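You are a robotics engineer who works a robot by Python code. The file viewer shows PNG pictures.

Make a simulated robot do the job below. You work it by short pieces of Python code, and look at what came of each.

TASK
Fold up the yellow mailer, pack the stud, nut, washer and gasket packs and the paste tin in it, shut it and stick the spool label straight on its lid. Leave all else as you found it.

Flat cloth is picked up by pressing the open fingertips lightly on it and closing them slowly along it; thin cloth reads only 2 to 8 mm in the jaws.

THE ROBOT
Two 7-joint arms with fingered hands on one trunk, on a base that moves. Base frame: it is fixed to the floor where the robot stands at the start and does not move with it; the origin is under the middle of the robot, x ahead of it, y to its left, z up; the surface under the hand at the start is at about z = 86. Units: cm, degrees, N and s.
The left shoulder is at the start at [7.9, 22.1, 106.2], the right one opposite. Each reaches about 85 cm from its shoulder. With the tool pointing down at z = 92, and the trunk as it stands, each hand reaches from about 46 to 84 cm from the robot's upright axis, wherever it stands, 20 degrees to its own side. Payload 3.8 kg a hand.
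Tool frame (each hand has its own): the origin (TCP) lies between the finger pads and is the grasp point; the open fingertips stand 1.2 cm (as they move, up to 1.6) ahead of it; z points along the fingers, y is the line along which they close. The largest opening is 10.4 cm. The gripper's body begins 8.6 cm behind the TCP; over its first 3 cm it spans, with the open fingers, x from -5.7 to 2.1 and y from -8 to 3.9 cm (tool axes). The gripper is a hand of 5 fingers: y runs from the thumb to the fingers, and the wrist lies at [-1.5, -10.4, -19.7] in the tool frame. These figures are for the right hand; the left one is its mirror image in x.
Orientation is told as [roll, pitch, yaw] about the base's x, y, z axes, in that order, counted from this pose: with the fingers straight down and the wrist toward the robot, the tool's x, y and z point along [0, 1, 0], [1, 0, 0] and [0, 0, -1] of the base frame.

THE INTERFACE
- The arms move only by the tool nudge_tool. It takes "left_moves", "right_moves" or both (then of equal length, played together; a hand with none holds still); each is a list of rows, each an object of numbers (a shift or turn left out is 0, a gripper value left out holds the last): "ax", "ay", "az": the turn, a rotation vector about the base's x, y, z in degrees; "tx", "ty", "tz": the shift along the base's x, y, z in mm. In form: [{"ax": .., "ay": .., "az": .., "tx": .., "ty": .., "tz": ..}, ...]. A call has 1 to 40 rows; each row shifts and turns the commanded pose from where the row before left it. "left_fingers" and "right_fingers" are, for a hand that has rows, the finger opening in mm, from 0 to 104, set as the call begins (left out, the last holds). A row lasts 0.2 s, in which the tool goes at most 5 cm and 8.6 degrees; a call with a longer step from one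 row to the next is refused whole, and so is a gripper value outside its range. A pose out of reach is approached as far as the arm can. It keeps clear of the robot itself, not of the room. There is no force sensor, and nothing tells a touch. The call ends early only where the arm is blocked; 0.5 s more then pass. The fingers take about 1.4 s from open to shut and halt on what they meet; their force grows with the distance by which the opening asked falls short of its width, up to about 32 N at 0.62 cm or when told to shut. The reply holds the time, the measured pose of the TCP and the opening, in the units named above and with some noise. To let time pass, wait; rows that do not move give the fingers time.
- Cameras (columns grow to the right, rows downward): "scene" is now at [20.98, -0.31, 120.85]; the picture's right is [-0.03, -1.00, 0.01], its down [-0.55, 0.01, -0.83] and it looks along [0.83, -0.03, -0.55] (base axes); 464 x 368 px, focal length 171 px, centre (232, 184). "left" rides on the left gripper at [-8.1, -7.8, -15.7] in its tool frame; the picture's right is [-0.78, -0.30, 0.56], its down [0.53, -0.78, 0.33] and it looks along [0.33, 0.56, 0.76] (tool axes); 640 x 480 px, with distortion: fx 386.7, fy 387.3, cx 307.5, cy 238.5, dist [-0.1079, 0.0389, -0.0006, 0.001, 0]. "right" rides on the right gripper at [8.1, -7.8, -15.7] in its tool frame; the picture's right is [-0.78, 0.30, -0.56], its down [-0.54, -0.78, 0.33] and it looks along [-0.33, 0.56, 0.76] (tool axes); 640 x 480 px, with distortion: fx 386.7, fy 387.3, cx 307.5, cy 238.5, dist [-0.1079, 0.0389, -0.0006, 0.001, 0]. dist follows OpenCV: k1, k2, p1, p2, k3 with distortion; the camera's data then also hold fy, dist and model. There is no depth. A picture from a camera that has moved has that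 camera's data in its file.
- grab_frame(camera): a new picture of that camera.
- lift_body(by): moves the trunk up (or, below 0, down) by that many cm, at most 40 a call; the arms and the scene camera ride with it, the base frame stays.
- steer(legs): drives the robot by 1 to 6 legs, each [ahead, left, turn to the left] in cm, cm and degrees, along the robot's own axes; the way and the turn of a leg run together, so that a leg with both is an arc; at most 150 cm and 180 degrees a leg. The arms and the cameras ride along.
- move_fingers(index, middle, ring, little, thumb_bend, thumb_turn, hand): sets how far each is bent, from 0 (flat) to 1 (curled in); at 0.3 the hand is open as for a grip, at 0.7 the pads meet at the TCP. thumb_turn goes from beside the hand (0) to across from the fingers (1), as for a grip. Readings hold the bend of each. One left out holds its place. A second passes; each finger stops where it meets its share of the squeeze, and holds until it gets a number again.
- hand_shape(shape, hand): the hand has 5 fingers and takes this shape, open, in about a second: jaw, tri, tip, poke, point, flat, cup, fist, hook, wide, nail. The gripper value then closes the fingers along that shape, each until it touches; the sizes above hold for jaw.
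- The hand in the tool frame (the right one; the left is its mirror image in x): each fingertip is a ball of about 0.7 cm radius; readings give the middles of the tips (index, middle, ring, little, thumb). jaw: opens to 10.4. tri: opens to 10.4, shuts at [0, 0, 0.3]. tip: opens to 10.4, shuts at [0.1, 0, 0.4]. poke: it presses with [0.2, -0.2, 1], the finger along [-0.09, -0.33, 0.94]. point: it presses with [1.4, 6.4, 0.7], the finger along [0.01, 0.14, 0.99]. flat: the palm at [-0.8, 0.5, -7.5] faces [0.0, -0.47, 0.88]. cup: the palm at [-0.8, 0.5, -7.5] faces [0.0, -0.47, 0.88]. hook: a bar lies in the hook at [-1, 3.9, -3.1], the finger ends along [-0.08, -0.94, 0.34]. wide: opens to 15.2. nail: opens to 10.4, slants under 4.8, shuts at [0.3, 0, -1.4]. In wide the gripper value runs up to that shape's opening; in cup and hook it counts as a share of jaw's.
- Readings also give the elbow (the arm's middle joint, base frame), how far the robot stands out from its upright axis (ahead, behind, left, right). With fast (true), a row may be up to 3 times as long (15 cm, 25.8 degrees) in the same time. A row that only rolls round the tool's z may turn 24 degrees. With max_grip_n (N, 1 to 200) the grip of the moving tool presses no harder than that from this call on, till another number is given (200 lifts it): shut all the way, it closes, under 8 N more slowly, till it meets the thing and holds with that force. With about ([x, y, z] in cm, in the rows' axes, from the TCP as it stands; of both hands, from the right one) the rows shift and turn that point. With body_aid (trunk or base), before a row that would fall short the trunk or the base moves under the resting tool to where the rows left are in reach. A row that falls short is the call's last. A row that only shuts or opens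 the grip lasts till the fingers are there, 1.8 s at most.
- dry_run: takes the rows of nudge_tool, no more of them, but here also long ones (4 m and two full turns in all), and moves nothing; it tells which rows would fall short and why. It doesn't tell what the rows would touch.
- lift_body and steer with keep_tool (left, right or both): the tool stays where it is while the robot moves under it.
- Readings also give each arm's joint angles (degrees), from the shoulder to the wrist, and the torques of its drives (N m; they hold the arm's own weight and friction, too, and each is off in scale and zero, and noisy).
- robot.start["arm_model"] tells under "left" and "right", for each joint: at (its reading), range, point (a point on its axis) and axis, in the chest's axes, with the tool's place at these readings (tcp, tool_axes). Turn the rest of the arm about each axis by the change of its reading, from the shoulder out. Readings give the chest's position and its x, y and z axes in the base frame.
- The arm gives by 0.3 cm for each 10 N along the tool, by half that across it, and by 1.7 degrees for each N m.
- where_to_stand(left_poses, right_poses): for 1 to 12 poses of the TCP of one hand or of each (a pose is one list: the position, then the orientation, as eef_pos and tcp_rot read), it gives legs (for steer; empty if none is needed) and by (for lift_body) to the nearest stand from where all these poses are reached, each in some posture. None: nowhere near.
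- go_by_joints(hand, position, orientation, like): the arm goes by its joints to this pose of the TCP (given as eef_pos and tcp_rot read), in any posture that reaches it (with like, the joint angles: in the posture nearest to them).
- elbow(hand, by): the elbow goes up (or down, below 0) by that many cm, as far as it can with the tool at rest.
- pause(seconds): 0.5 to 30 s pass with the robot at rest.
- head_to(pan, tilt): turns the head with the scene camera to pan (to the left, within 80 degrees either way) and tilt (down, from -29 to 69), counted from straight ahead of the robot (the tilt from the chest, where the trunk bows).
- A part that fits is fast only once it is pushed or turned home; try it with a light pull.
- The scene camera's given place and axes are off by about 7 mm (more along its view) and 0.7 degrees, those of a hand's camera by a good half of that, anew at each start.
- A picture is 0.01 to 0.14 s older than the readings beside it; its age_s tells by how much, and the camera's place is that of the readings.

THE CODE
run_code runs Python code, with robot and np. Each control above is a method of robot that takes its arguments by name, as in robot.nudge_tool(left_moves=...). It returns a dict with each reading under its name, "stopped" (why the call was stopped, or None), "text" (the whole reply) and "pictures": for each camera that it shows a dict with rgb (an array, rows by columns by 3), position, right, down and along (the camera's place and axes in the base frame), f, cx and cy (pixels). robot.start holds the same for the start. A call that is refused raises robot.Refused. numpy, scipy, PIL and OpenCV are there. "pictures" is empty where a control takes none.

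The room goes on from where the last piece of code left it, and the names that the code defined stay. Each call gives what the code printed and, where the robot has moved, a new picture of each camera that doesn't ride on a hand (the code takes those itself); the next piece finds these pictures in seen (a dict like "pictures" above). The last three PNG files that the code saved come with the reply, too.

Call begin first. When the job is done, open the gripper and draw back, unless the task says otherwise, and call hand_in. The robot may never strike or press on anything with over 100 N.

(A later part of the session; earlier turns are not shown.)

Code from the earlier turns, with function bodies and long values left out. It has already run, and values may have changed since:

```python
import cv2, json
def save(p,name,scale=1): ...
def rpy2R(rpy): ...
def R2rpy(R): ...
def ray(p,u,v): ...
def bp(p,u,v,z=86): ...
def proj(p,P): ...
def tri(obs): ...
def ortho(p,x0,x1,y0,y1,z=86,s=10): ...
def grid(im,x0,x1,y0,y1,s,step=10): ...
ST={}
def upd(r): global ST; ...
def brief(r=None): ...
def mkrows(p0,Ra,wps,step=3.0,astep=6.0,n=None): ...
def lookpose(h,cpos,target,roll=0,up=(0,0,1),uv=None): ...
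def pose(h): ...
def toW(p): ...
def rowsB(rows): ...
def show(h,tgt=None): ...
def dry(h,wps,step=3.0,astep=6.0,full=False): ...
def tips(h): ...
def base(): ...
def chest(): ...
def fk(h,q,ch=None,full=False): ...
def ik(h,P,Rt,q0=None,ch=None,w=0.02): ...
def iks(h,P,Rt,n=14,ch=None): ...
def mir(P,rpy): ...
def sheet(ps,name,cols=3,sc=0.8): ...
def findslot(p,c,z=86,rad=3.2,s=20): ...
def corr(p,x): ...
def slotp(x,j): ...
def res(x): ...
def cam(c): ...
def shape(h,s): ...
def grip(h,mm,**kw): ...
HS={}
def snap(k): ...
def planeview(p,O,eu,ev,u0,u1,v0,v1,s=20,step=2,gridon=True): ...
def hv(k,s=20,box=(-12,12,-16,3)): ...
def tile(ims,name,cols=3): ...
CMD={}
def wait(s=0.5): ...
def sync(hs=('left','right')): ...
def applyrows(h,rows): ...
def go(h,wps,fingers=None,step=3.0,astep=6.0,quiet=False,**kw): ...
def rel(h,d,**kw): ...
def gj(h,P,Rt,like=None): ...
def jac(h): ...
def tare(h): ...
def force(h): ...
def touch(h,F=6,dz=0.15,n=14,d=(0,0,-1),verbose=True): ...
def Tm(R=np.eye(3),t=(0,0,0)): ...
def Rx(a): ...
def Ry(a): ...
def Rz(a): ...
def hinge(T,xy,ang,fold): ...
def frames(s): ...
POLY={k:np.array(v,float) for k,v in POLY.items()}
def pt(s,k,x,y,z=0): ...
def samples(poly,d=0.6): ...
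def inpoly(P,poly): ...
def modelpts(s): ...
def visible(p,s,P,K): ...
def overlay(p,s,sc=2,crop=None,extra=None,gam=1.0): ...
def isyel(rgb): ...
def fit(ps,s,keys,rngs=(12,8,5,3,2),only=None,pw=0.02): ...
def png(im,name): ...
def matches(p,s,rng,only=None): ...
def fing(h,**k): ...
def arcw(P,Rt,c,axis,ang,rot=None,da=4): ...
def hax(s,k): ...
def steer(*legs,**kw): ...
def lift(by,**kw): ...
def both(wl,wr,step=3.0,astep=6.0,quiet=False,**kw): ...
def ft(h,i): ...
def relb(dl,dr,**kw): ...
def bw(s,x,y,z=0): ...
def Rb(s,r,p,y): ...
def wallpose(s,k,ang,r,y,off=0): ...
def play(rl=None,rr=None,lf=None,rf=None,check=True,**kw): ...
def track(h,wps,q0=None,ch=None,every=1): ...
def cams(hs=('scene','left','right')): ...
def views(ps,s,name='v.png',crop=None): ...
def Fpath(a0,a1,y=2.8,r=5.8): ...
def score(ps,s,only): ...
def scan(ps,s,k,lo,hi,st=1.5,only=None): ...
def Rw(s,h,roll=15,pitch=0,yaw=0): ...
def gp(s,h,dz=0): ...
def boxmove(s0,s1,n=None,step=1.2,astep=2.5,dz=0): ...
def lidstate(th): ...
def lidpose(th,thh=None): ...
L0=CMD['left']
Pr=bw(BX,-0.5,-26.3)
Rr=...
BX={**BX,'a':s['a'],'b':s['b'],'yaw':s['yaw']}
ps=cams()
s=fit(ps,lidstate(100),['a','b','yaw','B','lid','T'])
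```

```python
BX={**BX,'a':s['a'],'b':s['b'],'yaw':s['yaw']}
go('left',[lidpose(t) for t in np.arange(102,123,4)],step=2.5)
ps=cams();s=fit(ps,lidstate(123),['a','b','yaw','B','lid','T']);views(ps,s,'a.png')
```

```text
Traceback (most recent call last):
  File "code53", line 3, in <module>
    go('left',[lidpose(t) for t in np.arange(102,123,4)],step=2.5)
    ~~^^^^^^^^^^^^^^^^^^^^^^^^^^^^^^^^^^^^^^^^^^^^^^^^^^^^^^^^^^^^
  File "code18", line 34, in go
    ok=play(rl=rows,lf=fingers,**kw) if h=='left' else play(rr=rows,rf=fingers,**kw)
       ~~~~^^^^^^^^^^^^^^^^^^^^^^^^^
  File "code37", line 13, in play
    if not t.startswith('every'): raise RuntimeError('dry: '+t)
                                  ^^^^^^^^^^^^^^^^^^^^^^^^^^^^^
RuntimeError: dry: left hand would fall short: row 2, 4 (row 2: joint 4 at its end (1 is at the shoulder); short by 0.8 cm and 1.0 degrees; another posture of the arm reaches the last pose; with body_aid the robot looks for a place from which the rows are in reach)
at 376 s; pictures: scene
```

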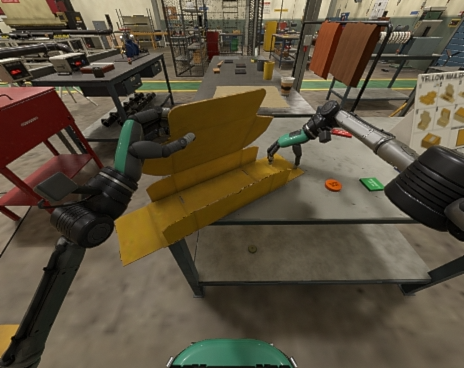

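```python
def lp2(t,yw=-13):
    P,Rt=lidpose(t); return P,Rz(yw)@Rt
go('left',[lp2(t) for t in np.arange(102,123,4)],step=2.5)
ps=cams();s=fit(ps,lidstate(123),['a','b','yaw','B','lid','T']);views(ps,s,'a.png')
```

```text
left [ 23.87  64.05 105.21] [-89.3 -48.1  19.3] err [-0.07 -0.1  -0.05] open 2.89 q [-10  40 -19 140  24  13  54]
fit {'a': 38.99, 'b': 63.51, 'yaw': 33.79, 'B': 118.43, 'lid': 28.85, 'T': -6.25} n 664 med 0.39
at 378 s; pictures: scene, a.png
```

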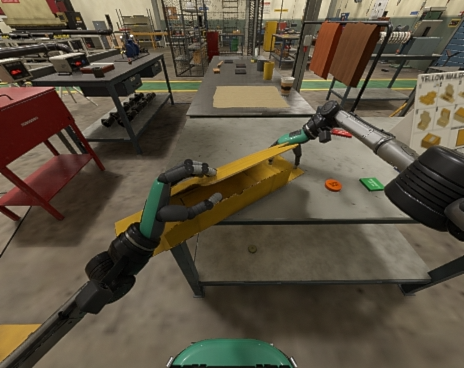

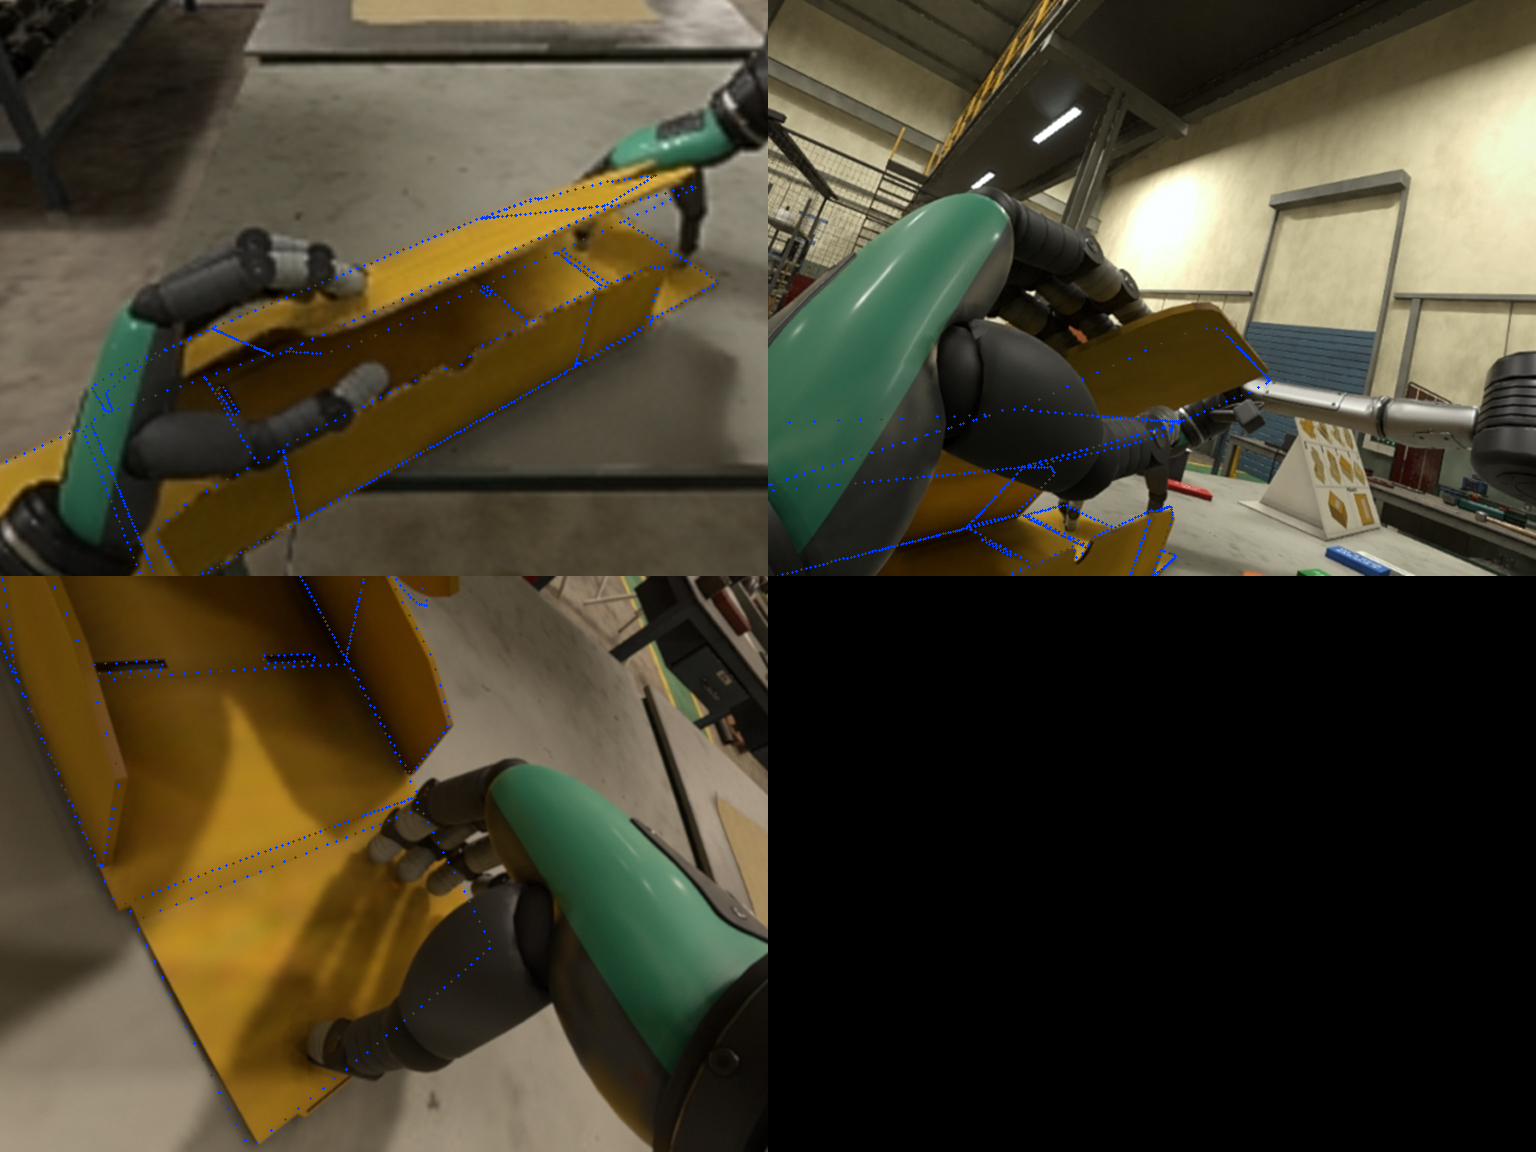

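```python
BX={**BX,'a':s['a'],'b':s['b'],'yaw':s['yaw']}
go('left',[lp2(t) for t in (124,127)],step=2.5)
ps=cams();s=fit(ps,{**s,'B':s['B']+5,'lid':23,'T':0},['a','b','yaw','B','lid','T']);BX={**BX,'a':s['a'],'b':s['b'],'yaw':s['yaw']}
def lp3(B,l,yw=-13):
    s={**BX,'B':B,'lid':l,'T':l/5};P=pt(s,'T',4.6,8.7);thh=35+(B+l)*105/152
    Rf=Rz(BX['yaw']);y=Rf@np.array([np.sin(np.radians(thh)),0,-np.cos(np.radians(thh))]);z=Rf@np.array([0,-1,0.])
    return P,Rz(yw)@np.stack([np.cross(y,z),y,z],1)
go('left',[lp3(127-35*f,22*(1-f)) for f in np.linspace(0.08,1,12)],step=2.5,fingers=80);wait(1)
ps=cams();s=scan(ps,{**BX,'B':92,'lid':0,'T':0},'B',75,110);s=fit(ps,s,['a','b','yaw','B','lid','T']);views(ps,s,'a.png')
```

```text
left [ 21.94  62.61 103.3 ] [-89.9 -51.4  20.6] err [-0.02  0.03 -0.02] open 2.89 q [-13  38 -23 138  20  18  49]
fit {'a': 38.96, 'b': 63.54, 'yaw': 33.9, 'B': 125.66, 'lid': 20.7, 'T': 6.14} n 588 med 0.33
Traceback (most recent call last):
  File "code55", line 9, in <module>
    go('left',[lp3(127-35*f,22*(1-f)) for f in np.linspace(0.08,1,12)],step=2.5,fingers=80);wait(1)
    ~~^^^^^^^^^^^^^^^^^^^^^^^^^^^^^^^^^^^^^^^^^^^^^^^^^^^^^^^^^^^^^^^^^^^^^^^^^^^^^^^^^^^^^
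  File "code18", line 34, in go
    ok=play(rl=rows,lf=fingers,**kw) if h=='left' else play(rr=rows,rf=fingers,**kw)
       ~~~~^^^^^^^^^^^^^^^^^^^^^^^^^
  File "code37", line 13, in play
    if not t.startswith('every'): raise RuntimeError('dry: '+t)
                                  ^^^^^^^^^^^^^^^^^^^^^^^^^^^^^
RuntimeError: dry: left hand would fall short: row 4, 5 (row 4: joint 4 at its end (1 is at the shoulder); short by 0.9 cm and 2.0 degrees; another posture of the arm reaches the last pose; with body_aid the robot looks for a place from which the rows are in reach)
at 379 s; pictures: scene
```

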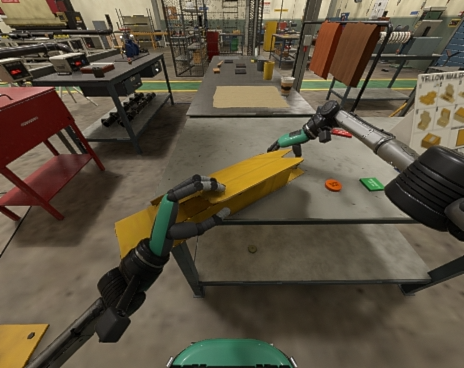

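```python
go('left',[lp3(127-35*f,22*(1-f),-22) for f in np.linspace(0.08,1,12)],step=2.5,fingers=80);wait(1)
ps=cams();s=scan(ps,{**BX,'B':92,'lid':0,'T':0},'B',75,110);s=fit(ps,s,['a','b','yaw','B','lid','T']);views(ps,s,'a.png')
```

```text
left [ 40.06  74.76 115.67] [-90.6  -8.6  12.1] err [-0.13 -0.08  0.3 ] open 8.22 q [ 49  74 -39 121  84  -3  80]
scan B [(90.0, 278), (82.5, 205), (75.0, 156)] med 160
fit {'a': 39.67, 'b': 63.7, 'yaw': 32.57, 'B': 83.7, 'lid': 14.3, 'T': -12.84} n 730 med 0.49
at 383 s; pictures: scene, a.png
```

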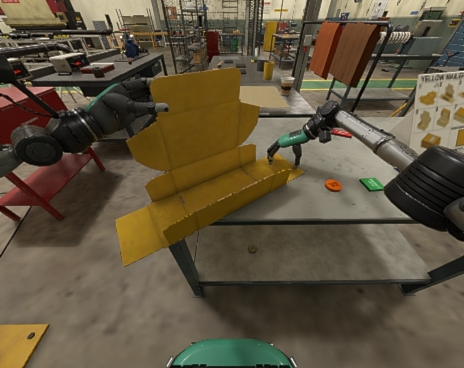

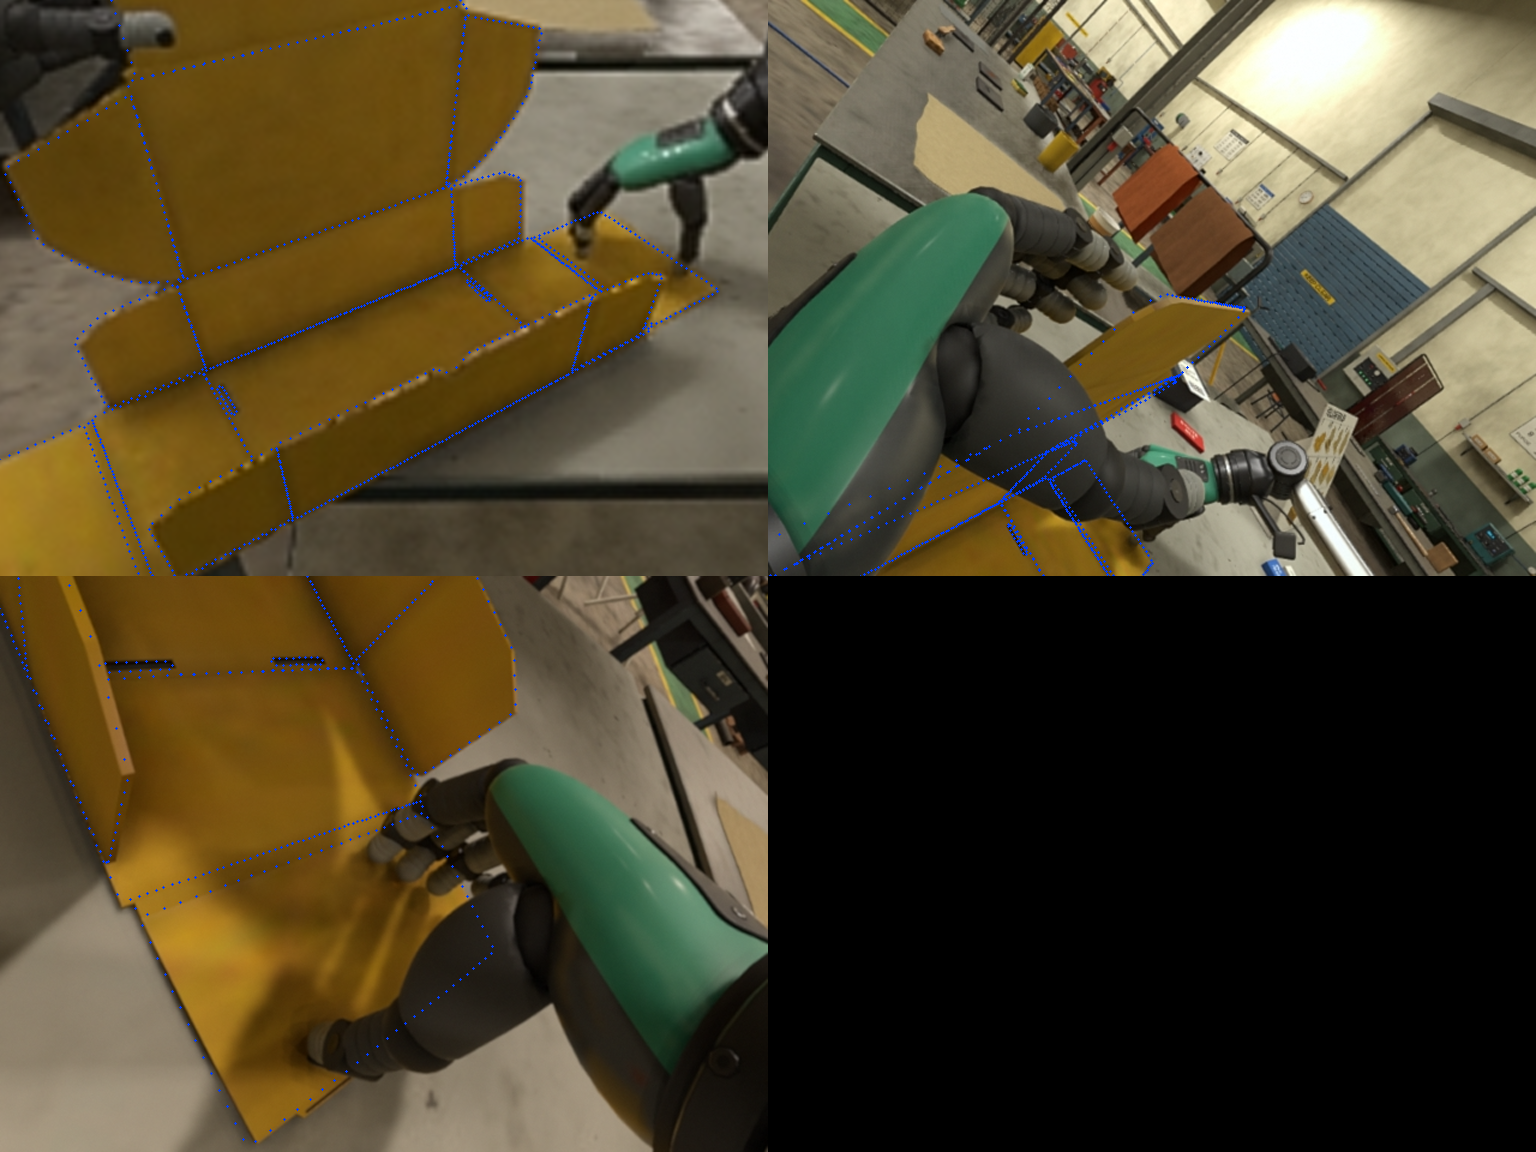

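```python
rel('left',-14*CMD['left'][1][:,2])
rel('right',(0,-4,12))
p1=cams()
go('left',[((22,96,112),rpy2R([-40,0,0])),((24,88,106),rpy2R([-25,0,0]))])
go('right',((40,36,104),rpy2R([10,0,20])))
ps=cams()
s=fit(ps+p1,{**s,'B':88,'lid':3,'T':0},['a','b','yaw','F','B','lid','T']);views(ps,s,'a.png');views(p1,s,'b.png')
```

```text
left [ 37.34  88.44 115.44] [-90.2  -8.8  11.9] err [ 0.03 -0.1   0.07] open 8.22 q [  5  58  20 114 125 -35  31]
right [53.54 37.26 98.76] [ 0.  -2.  69.5] err [-0.08  0.03  0.01] open 7.63 q [ 98  24 -70  25 108 -84 -70]
left [ 24.01  88.1  106.33] [-25.4   0.    0. ] err [0.01 0.1  0.33] open 8.22 q [-19  69  56 138  92 -78  44]
right [ 39.79  36.06 104.1 ] [10.  -0.1 19.9] err [-0.21  0.06  0.1 ] open 7.63 q [102  69 -78 103  94 -66  17]
fit {'a': 39.71, 'b': 63.66, 'yaw': 32.2, 'F': 85.73, 'B': 84.47, 'lid': 8.01, 'T': 3.85} n 2112 med 0.45
at 392 s; pictures: scene, a.png, b.png
```

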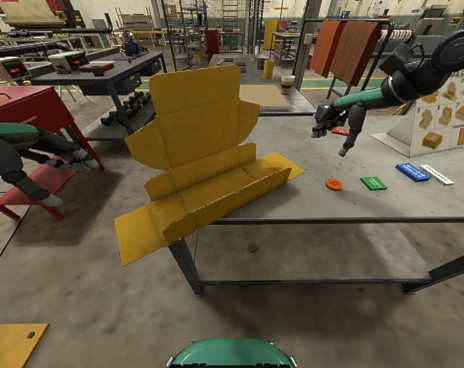

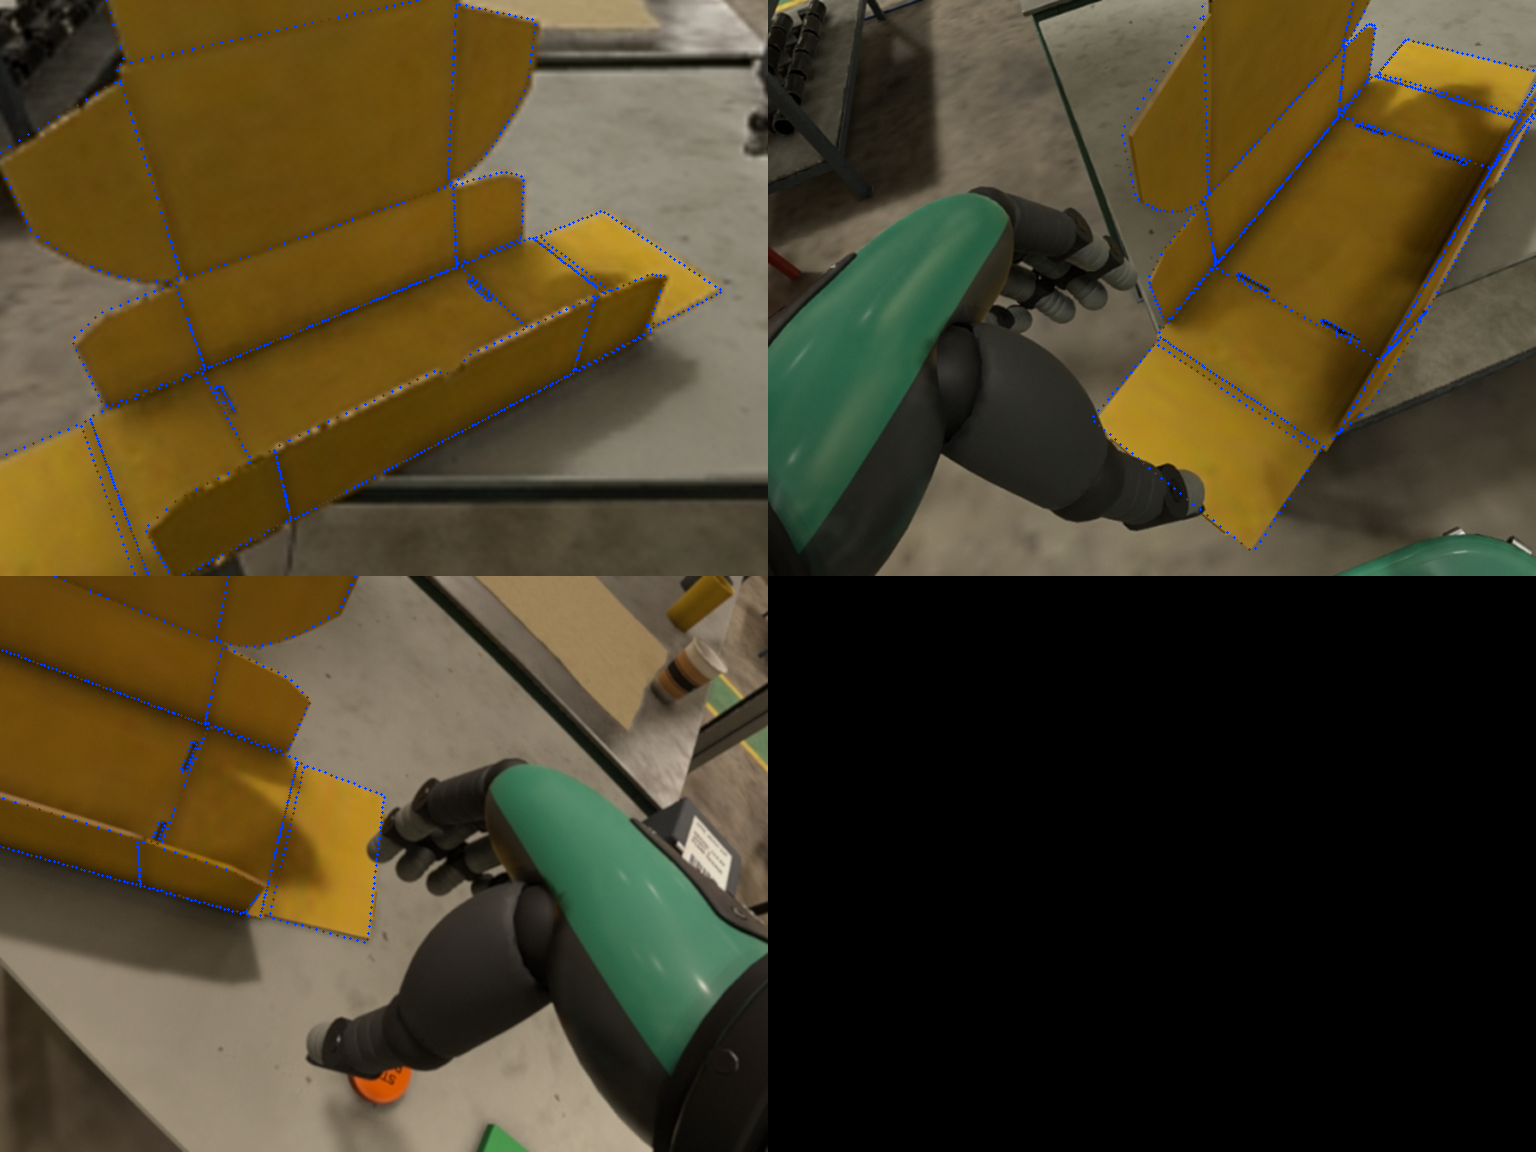

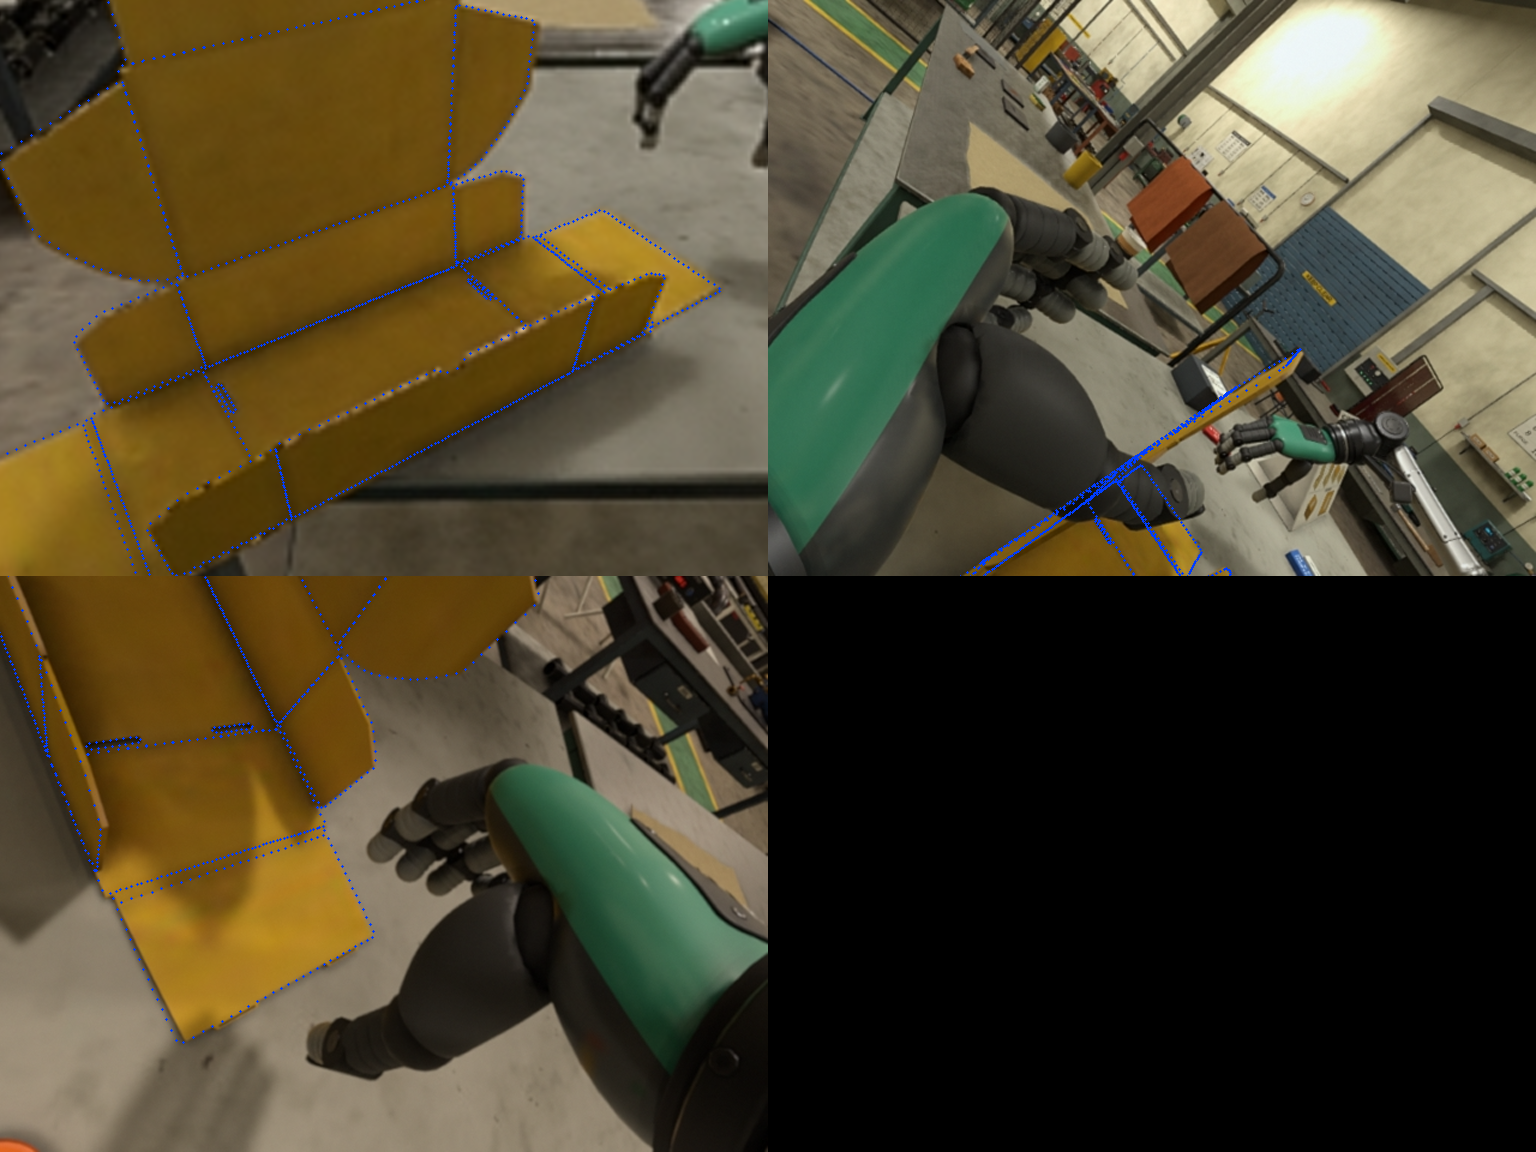

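```python
BX=fit(ps+p1,{**s,'z':86.12},['a','b','yaw','F','B','lid','T'],(4,3,2))
Sx=ps[0]
print('post base',bp(Sx,35,330,0).round(),bp(Sx,2,330,0).round(),'cabinet leg',bp(Sx,104,168,0).round(),bp(Sx,30,222,0).round())
def gp(s,h,dz=0): return wallpose(s,'F',s['F'],6.5,-8 if h=='left' else 8)+[0,0,dz],Rw(s,h,18)
wl=[gp(BX,'left',9),gp(BX,'left',0)];wr=[gp(BX,'right',9),gp(BX,'right',0)]
print(dry('left',wl),dry('right',wr))
```

```text
fit {'a': 39.73, 'b': 63.67, 'yaw': 32.22, 'F': 85.66, 'B': 84.45, 'lid': 8.11, 'T': 3.54} n 2133 med 0.46
post base [ 15. 172.  -0.] [ 15. 191.   0.] cabinet leg [162. 211.   0.] [ 87. 235.   0.]
left hand would fall short: row 2, 3, 4, 5 (row 2: joint 4 at its end (1 is at the shoulder); short by 0.8 cm and 1.0 degrees; another posture of the arm reaches the last pose; with body_aid the robot looks for a place from which the rows are in reach) every row is in reach
at 392 s; pictures: scene
```

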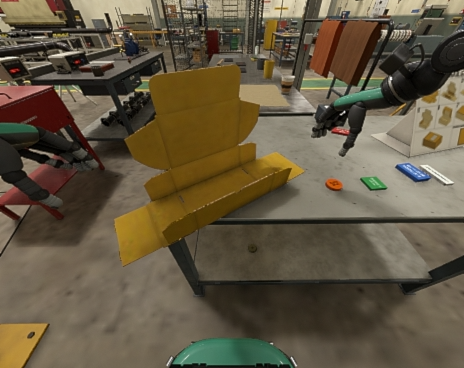

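```python
MCP=np.array([(0.6,3.1,-8.3),(-1.2,3.4,-8.5),(-2.9,3.0,-8.6),(-4.6,2.0,-9.0)]);FLN=[(4.9,2.45,1.7),(5.2,2.7,1.75),(4.9,2.5,1.7),(4.0,2.0,1.7)]
def seg(a,b,r0,r1,n):
    return [(np.array(a)+(np.array(b)-np.array(a))*t,r0+(r1-r0)*t) for t in np.linspace(0,1,n)]
def jawtips(o):
    f=np.interp(o,[0,16,40,104,152],[0.7,1.5,2.75,5.85,8.15]);z=np.interp(o,[104,152],[0.35,-1.3])
    return np.array([(0.6,f,z),(-1.1,f,z),(-2.78,f+0.1,z-0.35),(-4.3,f+0.1,np.interp(o,[40,104,152],[-1.2,-1.9,-3.6])),(0,-f-0.08,z-0.1)])
def handspheres(tp):
    "tp: fingertips in the RIGHT hand's frame"
    S=[];names=[]
    for i in range(4):
        m=MCP[i];l1,l2,l3=FLN[i];d=tp[i][1:]-m[1:];D=np.linalg.norm(d)
        cs=np.linspace(0,2.0,80);ex=l1+l2*np.cos(cs)+l3*np.cos(1.75*cs);ey=l2*np.sin(cs)+l3*np.sin(1.75*cs)
        j=np.argmin(np.abs(np.hypot(ex,ey)-D));c=cs[j];a0=np.arctan2(d[1],d[0])-np.arctan2(ey[j],ex[j])
        p1=m[1:]+l1*np.array([np.cos(a0),np.sin(a0)]);p2=p1+l2*np.array([np.cos(a0+c),np.sin(a0+c)])
        P1=np.r_[m[0]+0.55*(tp[i][0]-m[0]),p1];P2=np.r_[m[0]+0.8*(tp[i][0]-m[0]),p2]
        q=seg(m,P1,0.95,0.85,5)+seg(P1,P2,0.8,0.75,3)[1:]+[((P2+tp[i])/2,0.72)];S+=q;names+=['f%d'%i]*len(q);S.append((tp[i],0.72));names.append('tip%d'%i)
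    c=np.array([0.5,-2.8,-10.3]);t=tp[4];d=t-c;D=np.linalg.norm(d);u=d/D
    v=np.array([0,-1.,-0.3]);v-=u*(v@u);v/=np.linalg.norm(v)
    l1,l2,l3=5.1,4.1,2.1;cs=np.linspace(0,1.6,80);ex=l1+l2*np.cos(cs)+l3*np.cos(2*cs);ey=l2*np.sin(cs)+l3*np.sin(2*cs)
    j=np.argmin(np.abs(np.hypot(ex,ey)-D));a0=np.arctan2(ey[j],ex[j]);P1=c+l1*(u*np.cos(a0)+v*np.sin(a0));P2=P1+l2*(u*np.cos(a0-cs[j])+v*np.sin(a0-cs[j]))
    q=seg(c,c+0.7*(P1-c),1.5,1.65,3)+seg(P1,P2,1.1,0.85,4)+[((P2+t)/2,0.75)];S+=q;names+=['th']*len(q);S.append((t,0.72));names.append('tip4')
    for x in(0.6,-1.4,-3.2,-4.4):
        q=seg((x,1.8,-9.0),(0.6*x-0.6,-4.5,-12.6),1.25,1.9,4);S+=q;names+=['palm']*4
    q=seg((-1.5,-6.5,-14.8),(-1.5,-13.7,-23.9),3.3,4.3,5);S+=q;names+=['wrist']*5
    S.append((np.array([8.6,-8.5,-16.6]),2.7));names.append('cam')
    return np.array([s[0] for s in S]),np.array([s[1] for s in S]),np.array(names)
def rtips(h):
    t=np.array(ST[h+'_fingertips'],float)
    return t*[-1,1,1] if h=='left' else t
def pdist(X,T,poly):
    Xl=(X-T[:3,3])@T[:3,:3];a=poly;b=np.roll(poly,-1,0);e=b-a
    t=np.clip(((Xl[:,None,:2]-a)*e).sum(2)/(e*e).sum(1),0,1);d=np.linalg.norm(Xl[:,None,:2]-a-t[...,None]*e,axis=2).min(1)
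    d=np.where(inpoly(Xl[:,:2],poly),0,d);return np.hypot(d,Xl[:,2])-0.125
def clear(h,P,Rt,s,tp=None,thr=0.6,sph=None):
    C,r,nm=sph or handspheres(rtips(h) if tp is None else tp)
    X=np.array(P)+(C*([-1,1,1] if h=='left' else 1))@Rt.T;F=frames(s);out=[]
    D={k:pdist(X,F[k],POLY[k])-r for k in POLY}
    D['table']=np.linalg.norm(np.stack([np.maximum(29.3-X[:,0],0),np.maximum(X[:,1]-85.6,0),np.maximum(X[:,2]-86.0,0)],1),axis=1)-r
    for k,d in D.items():
        bad={}
        for n_,dd in zip(nm[d<thr],d[d<thr]): bad[n_]=min(bad.get(n_,9),dd)
        if bad: out.append(k+':'+','.join('%s %.1f'%x for x in sorted(bad.items(),key=lambda x:x[1])[:4]))
    return ' | '.join(out)
def hv2(k):
    im=hv(k);C,r,nm=handspheres(np.array(HS[k][2]))
    for c,rr in zip(C,r): cv2.circle(im,(int((c[1]+12)*20),int((c[2]+16)*20)),int(rr*20),(255,0,255),1)
    return im
tile([hv2(k) for k in('jaw104','jaw40','jaw0','poke','point','wide')],'a.png')
steer([-6,0,0])
q,e=ik('left',np.array((24,86,108.)),rpy2R([-10,0,0]),[60,35,-35,110,40,-95,35]);print(q,e)
gj('left',(26,86,108),rpy2R([-10,0,0]),q)
```

```text
base (array([-20.3,  61.8]), -0.6000000000000014)
[ 89.871541    83.30221954 -54.58094749 130.0179691   84.83184988
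 -79.68454027  51.4453662 ] 0.0013905671330683227
left [ 25.97  86.01 108.1 ] [-10.1  -0.1  -0.3] err [-0.03  0.01  0.1 ] open 8.22 q [ 83  79 -49 126  82 -80  50]
at 400 s; pictures: scene, a.png
```

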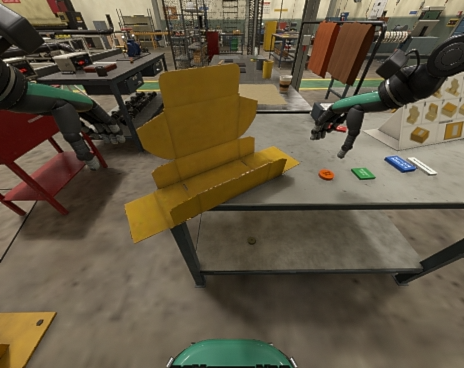

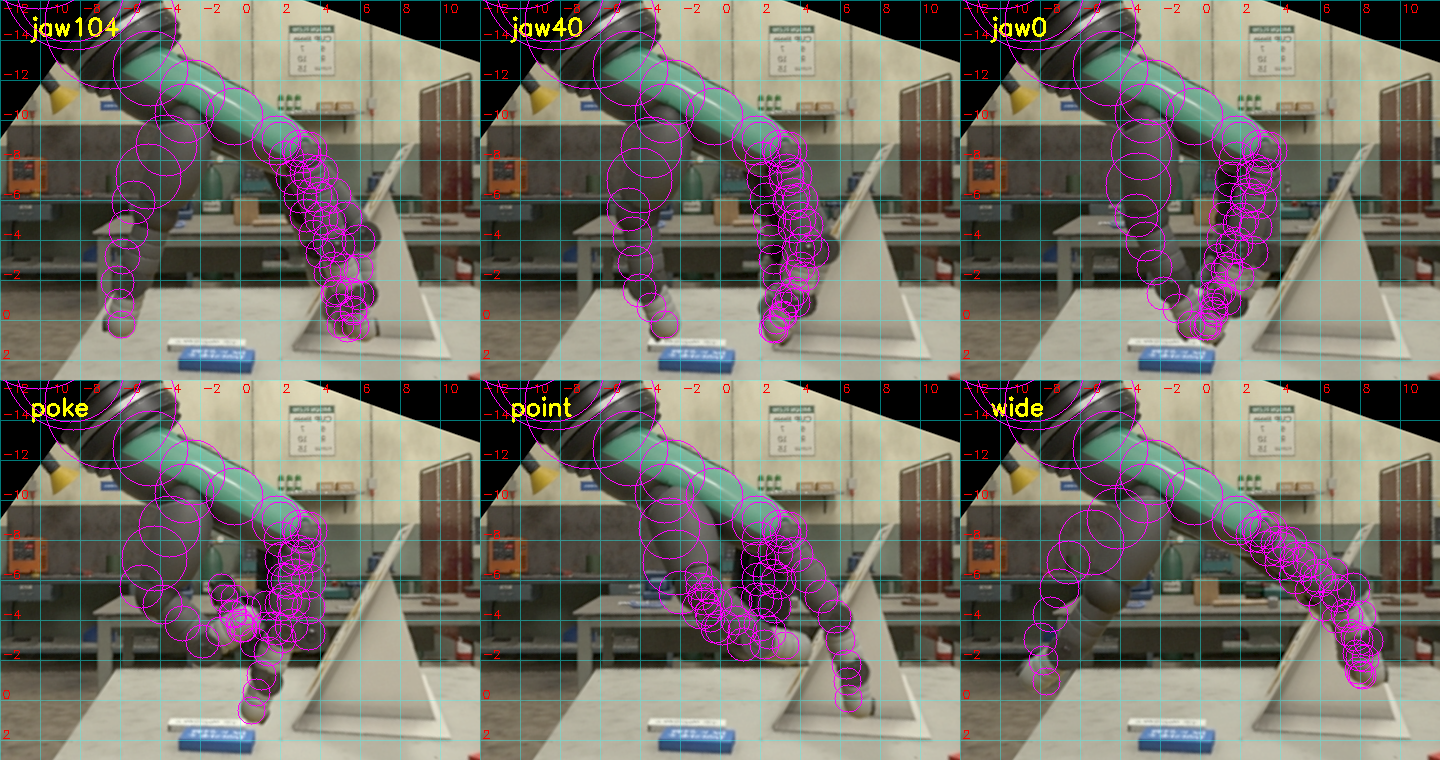

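```python
FLN=[(4.95,2.5,1.75),(5.3,2.75,1.8),(5.0,2.55,1.75),(4.05,2.05,1.75)]
wl=[gp(BX,'left',9),gp(BX,'left',0)];wr=[gp(BX,'right',9),gp(BX,'right',0)]
print(dry('left',wl),dry('right',wr))
both(wl[0],wr[0],lf=50,rf=50)
ps=cams();BX=fit(ps,BX,['a','b','yaw','F'],(6,4,3))
both(gp(BX,'left',0),gp(BX,'right',0),step=2)
play([{}],[{}],lf=0,rf=0,max_grip_n=6); wait(1); print(ST['left_opening'],ST['right_opening'])
B1={**BX,'a':42,'b':65,'yaw':0}
both(*boxmove(BX,B1))
B2={**BX,'a':41,'b':66,'yaw':-25}
both(*boxmove(B1,B2))
play([{}],[{}],lf=50,rf=50,max_grip_n=200); wait(0.5)
relb((0,0,9),(0,0,9))
ps=cams();BX=fit(ps,B2,['a','b','yaw','F','B','lid'],(10,6,4,3));views(ps,BX,'a.png')
```

```text
every row is in reach every row is in reach
left [ 28.02  65.96 101.49] [-17.8  -0.1  32.3] err [-0.    0.2  -0.11] open 4.95 q [  90   36  -71  124   50 -107  114]
right [ 36.53  52.25 101.43] [18.   0.2 31.9] err [-0.03  0.04 -0.17] open 4.95 q [ 97  48 -78  93  96 -61  18]
fit {'a': 39.78, 'b': 63.54, 'yaw': 32.58, 'F': 86.7} n 983 med 0.54
left [27.82 65.85 92.46] [-17.8   0.1  32.9] err [-0.35  0.25 -0.15] open 4.95 q [  82   37  -80  124   38 -100  119]
right [36.51 52.11 92.07] [18.1  0.2 32.5] err [-0.27 -0.01 -0.54] open 4.95 q [ 89  48 -83  93  93 -51  14]
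0.03 0.0
left [33.25 73.2  92.65] [-17.7   0.2   0.1] err [-0.08  0.2   0.04] open 0.03 q [ 83  58 -78 117  57 -61  70]
right [33.31 56.93 92.31] [17.9  0.   0. ] err [-0.02 -0.07 -0.3 ] open 0.0 q [ 92  46 -88 113  54 -62  81]
left [36.3  77.14 92.72] [-17.9   0.3 -25. ] err [-0.22  0.23  0.11] open 0.03 q [ 82  59 -74  99  88 -53  19]
right [29.59 62.31 92.37] [ 18.1   0.4 -25. ] err [-0.17 -0.11 -0.24] open 0.0 q [ 92  30 -89 116  43 -89 117]
left [ 36.46  77.33 101.76] [-17.8   0.3 -24.8] err [-0.06  0.42  0.15] open 4.89 q [ 92  58 -71  98  93 -64  21]
right [ 30.    62.55 101.49] [ 18.    0.3 -25.2] err [ 0.24  0.13 -0.12] open 4.97 q [ 99  28 -80 114  54 -96 112]
fit {'a': 39.98, 'b': 66.26, 'yaw': -24.08, 'F': 90.8, 'B': 82.44, 'lid': 7.42} n 1083 med 0.39
at 416 s; pictures: scene, a.png
```

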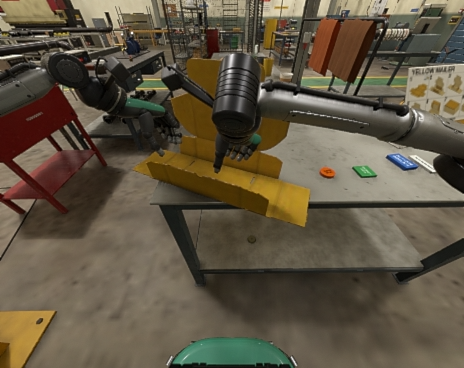

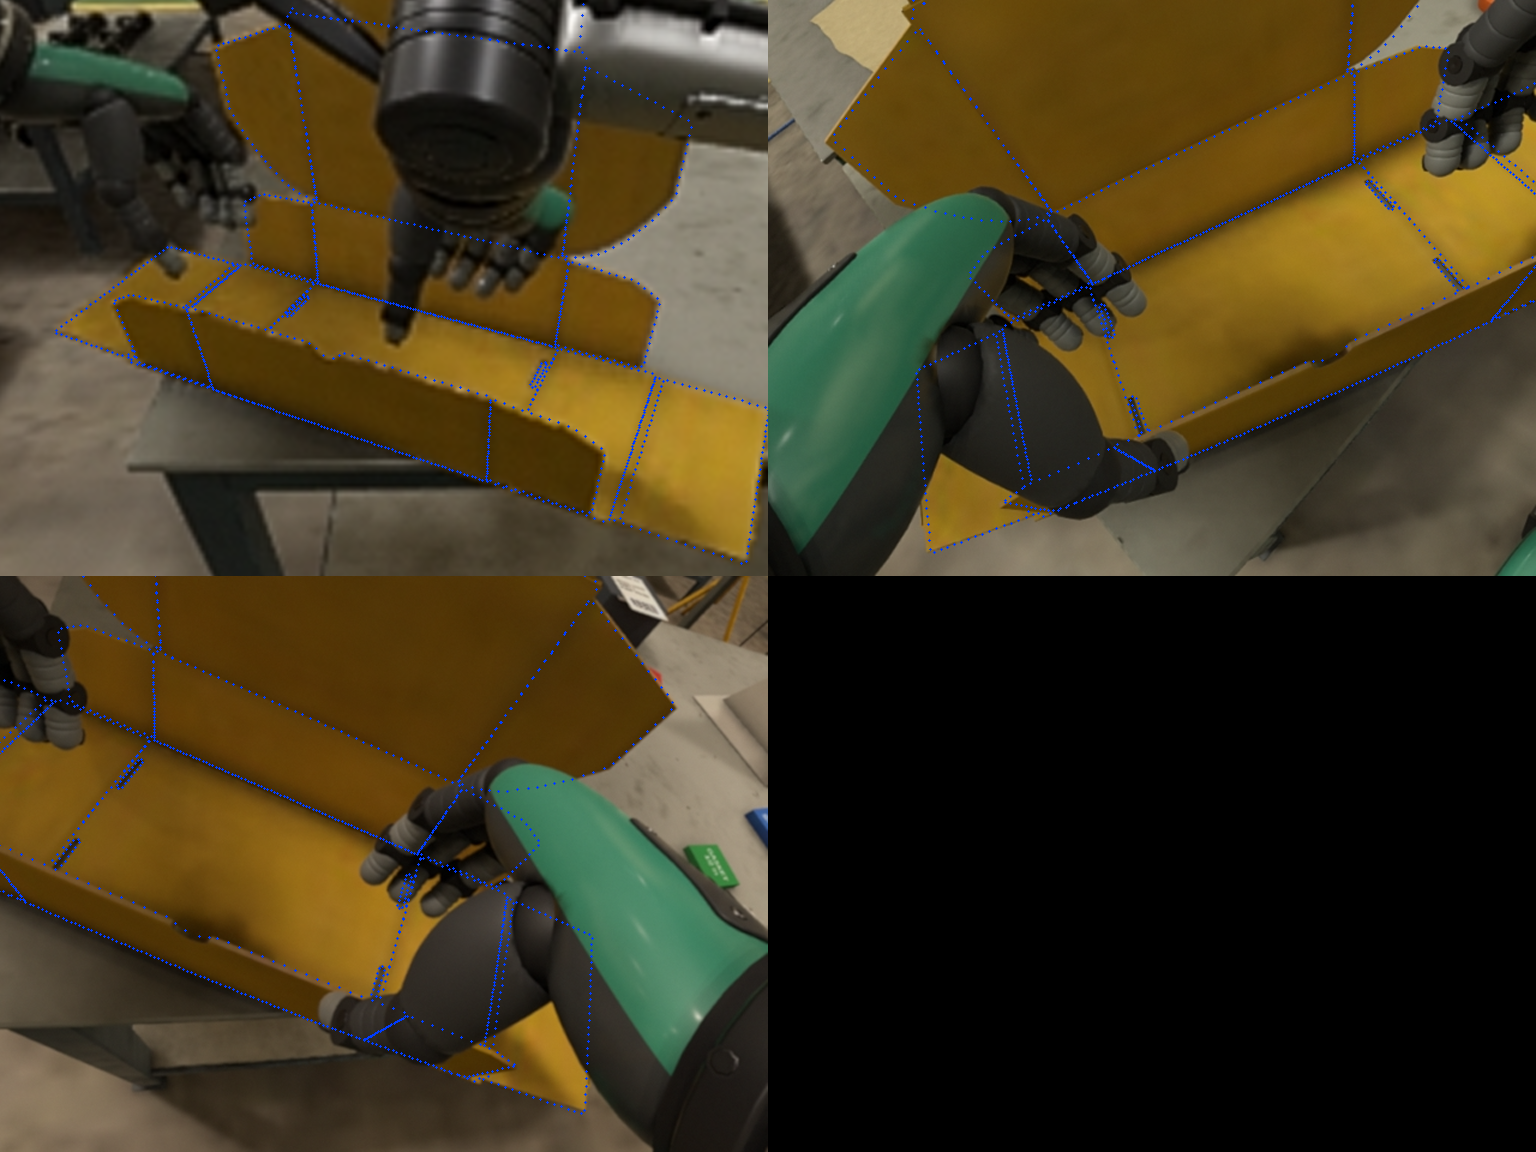

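```python
both(((24,88,110),rpy2R([0,0,0])),((24,40,110),rpy2R([0,0,0])))
def goto(a,b,hd,**kw):
    (x,y),h=base();d=Rz(-h)@np.array([a-x,b-y,0])
    legs=[]
    if abs(hd-h)>0.7:
        legs.append([0,0,hd-h]);d=Rz(-hd)@np.array([a-x,b-y,0])
    legs.append([d[0],d[1],0]);steer(*legs,**kw)
steer([0,28,0]);steer([0,0,-23.5])
show('left');show('right')
PT=np.array(HS['point'][2]);PK=np.array(HS['poke'][2])
def earpose(s,k,ang,tp,yaw,pitch,roll=0,r=6.3,z=4.8):
    h='left' if k[1]=='L' else 'right';sg=-1 if h=='left' else 1
    ysg={'FL':1,'FR':-1,'BL':-1,'BR':1}[k]
    X=pt({**s,k:ang},k,r,z*ysg,-0.85);Rt=Rb(s,roll*sg,pitch,yaw*sg);t=np.array(tp[0])*[sg,1,1]
    return X-Rt@t,Rt
for nm,tp in(('point',PT),('poke',PK)):
  for pitch in(-25,-40):
    print(nm,pitch)
    for ang in(0,15,30,50,70,90,110,130):
        P,Rt=earpose(BX,'BR',ang,tp,100-ang*45/130,pitch)
        print('  ',ang,clear('right',P,Rt,{**BX,'BR':ang},tp))
```

```text
left [ 24.01  88.16 109.87] [0.1 0.  0.5] err [ 0.01  0.16 -0.13] open 4.89 q [103  80 -65 128  81 -88  48]
right [ 24.12  39.91 109.7 ] [0.1 0.3 0.1] err [ 0.12 -0.09 -0.3 ] open 4.93 q [104  70 -67 129  78 -91  56]
base (array([-20.2,  89.4]), -0.3000000000000007)
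base (array([-19.9,  89.1]), -24.0)
left [ 31.17  96.01 109.88] [  0.2   0.  -23.1]  open 4.89 q [103  80 -65 128  81 -88  48]
right [ 11.93  51.65 109.75] [  0.1   0.1 -23.5]  open 4.93 q [104  70 -67 128  78 -91  56]
point -25
   0 BR:tip0 0.0,f0 0.0
   15 BR:tip0 0.0,f0 0.1
   30 BR:tip0 0.0,f0 0.2
   50 BR:tip0 0.0,f0 0.2
   70 BR:tip0 0.0,f0 0.3
   90 BR:tip0 0.0,f0 0.3
   110 BR:tip0 0.0,f0 0.4
   130 BR:tip0 0.0,f0 0.4
point -40
   0 BR:tip0 0.0,f0 0.1
   15 BR:tip0 0.0,f0 0.2
   30 BR:tip0 0.0,f0 0.3
   50 BR:tip0 0.0,f0 0.4
   70 BR:tip0 0.0,f0 0.5
   90 BR:tip0 0.0,f0 0.5
   110 BR:tip0 0.0,f0 0.6
   130 BR:tip0 0.0,f0 0.6
poke -25
   0 BR:f0 -0.6,tip0 0.0 | DR:f0 0.5
   15 BR:f0 -0.5,tip0 0.0 | DR:f1 -0.0
   30 BR:f0 -0.5,tip0 0.0,f1 0.5 | DR:f2 0.0
   50 BR:f0 -0.3,tip0 0.0,f1 0.5 | DR:palm 0.3,f3 0.4
   70 BR:f0 -0.2,tip0 0.0,f1 0.4
   90 BR:f0 -0.1,tip0 0.0,f1 0.4
   110 BR:tip0 0.0,f0 0.0,f1 0.4
   130 BR:tip0 0.0,f0 0.1,f1 0.4
poke -40
   0 BR:f0 -0.3,tip0 0.0
   15 BR:f0 -0.2,tip0 0.0
   30 BR:f0 -0.1,tip0 0.0
   50 BR:tip0 0.0,f0 0.0
   70 BR:tip0 0.0,f0 0.1
   90 BR:tip0 0.0,f0 0.2
   110 BR:tip0 0.0,f0 0.2
   130 BR:tip0 0.0,f0 0.3
at 424 s; pictures: scene
```

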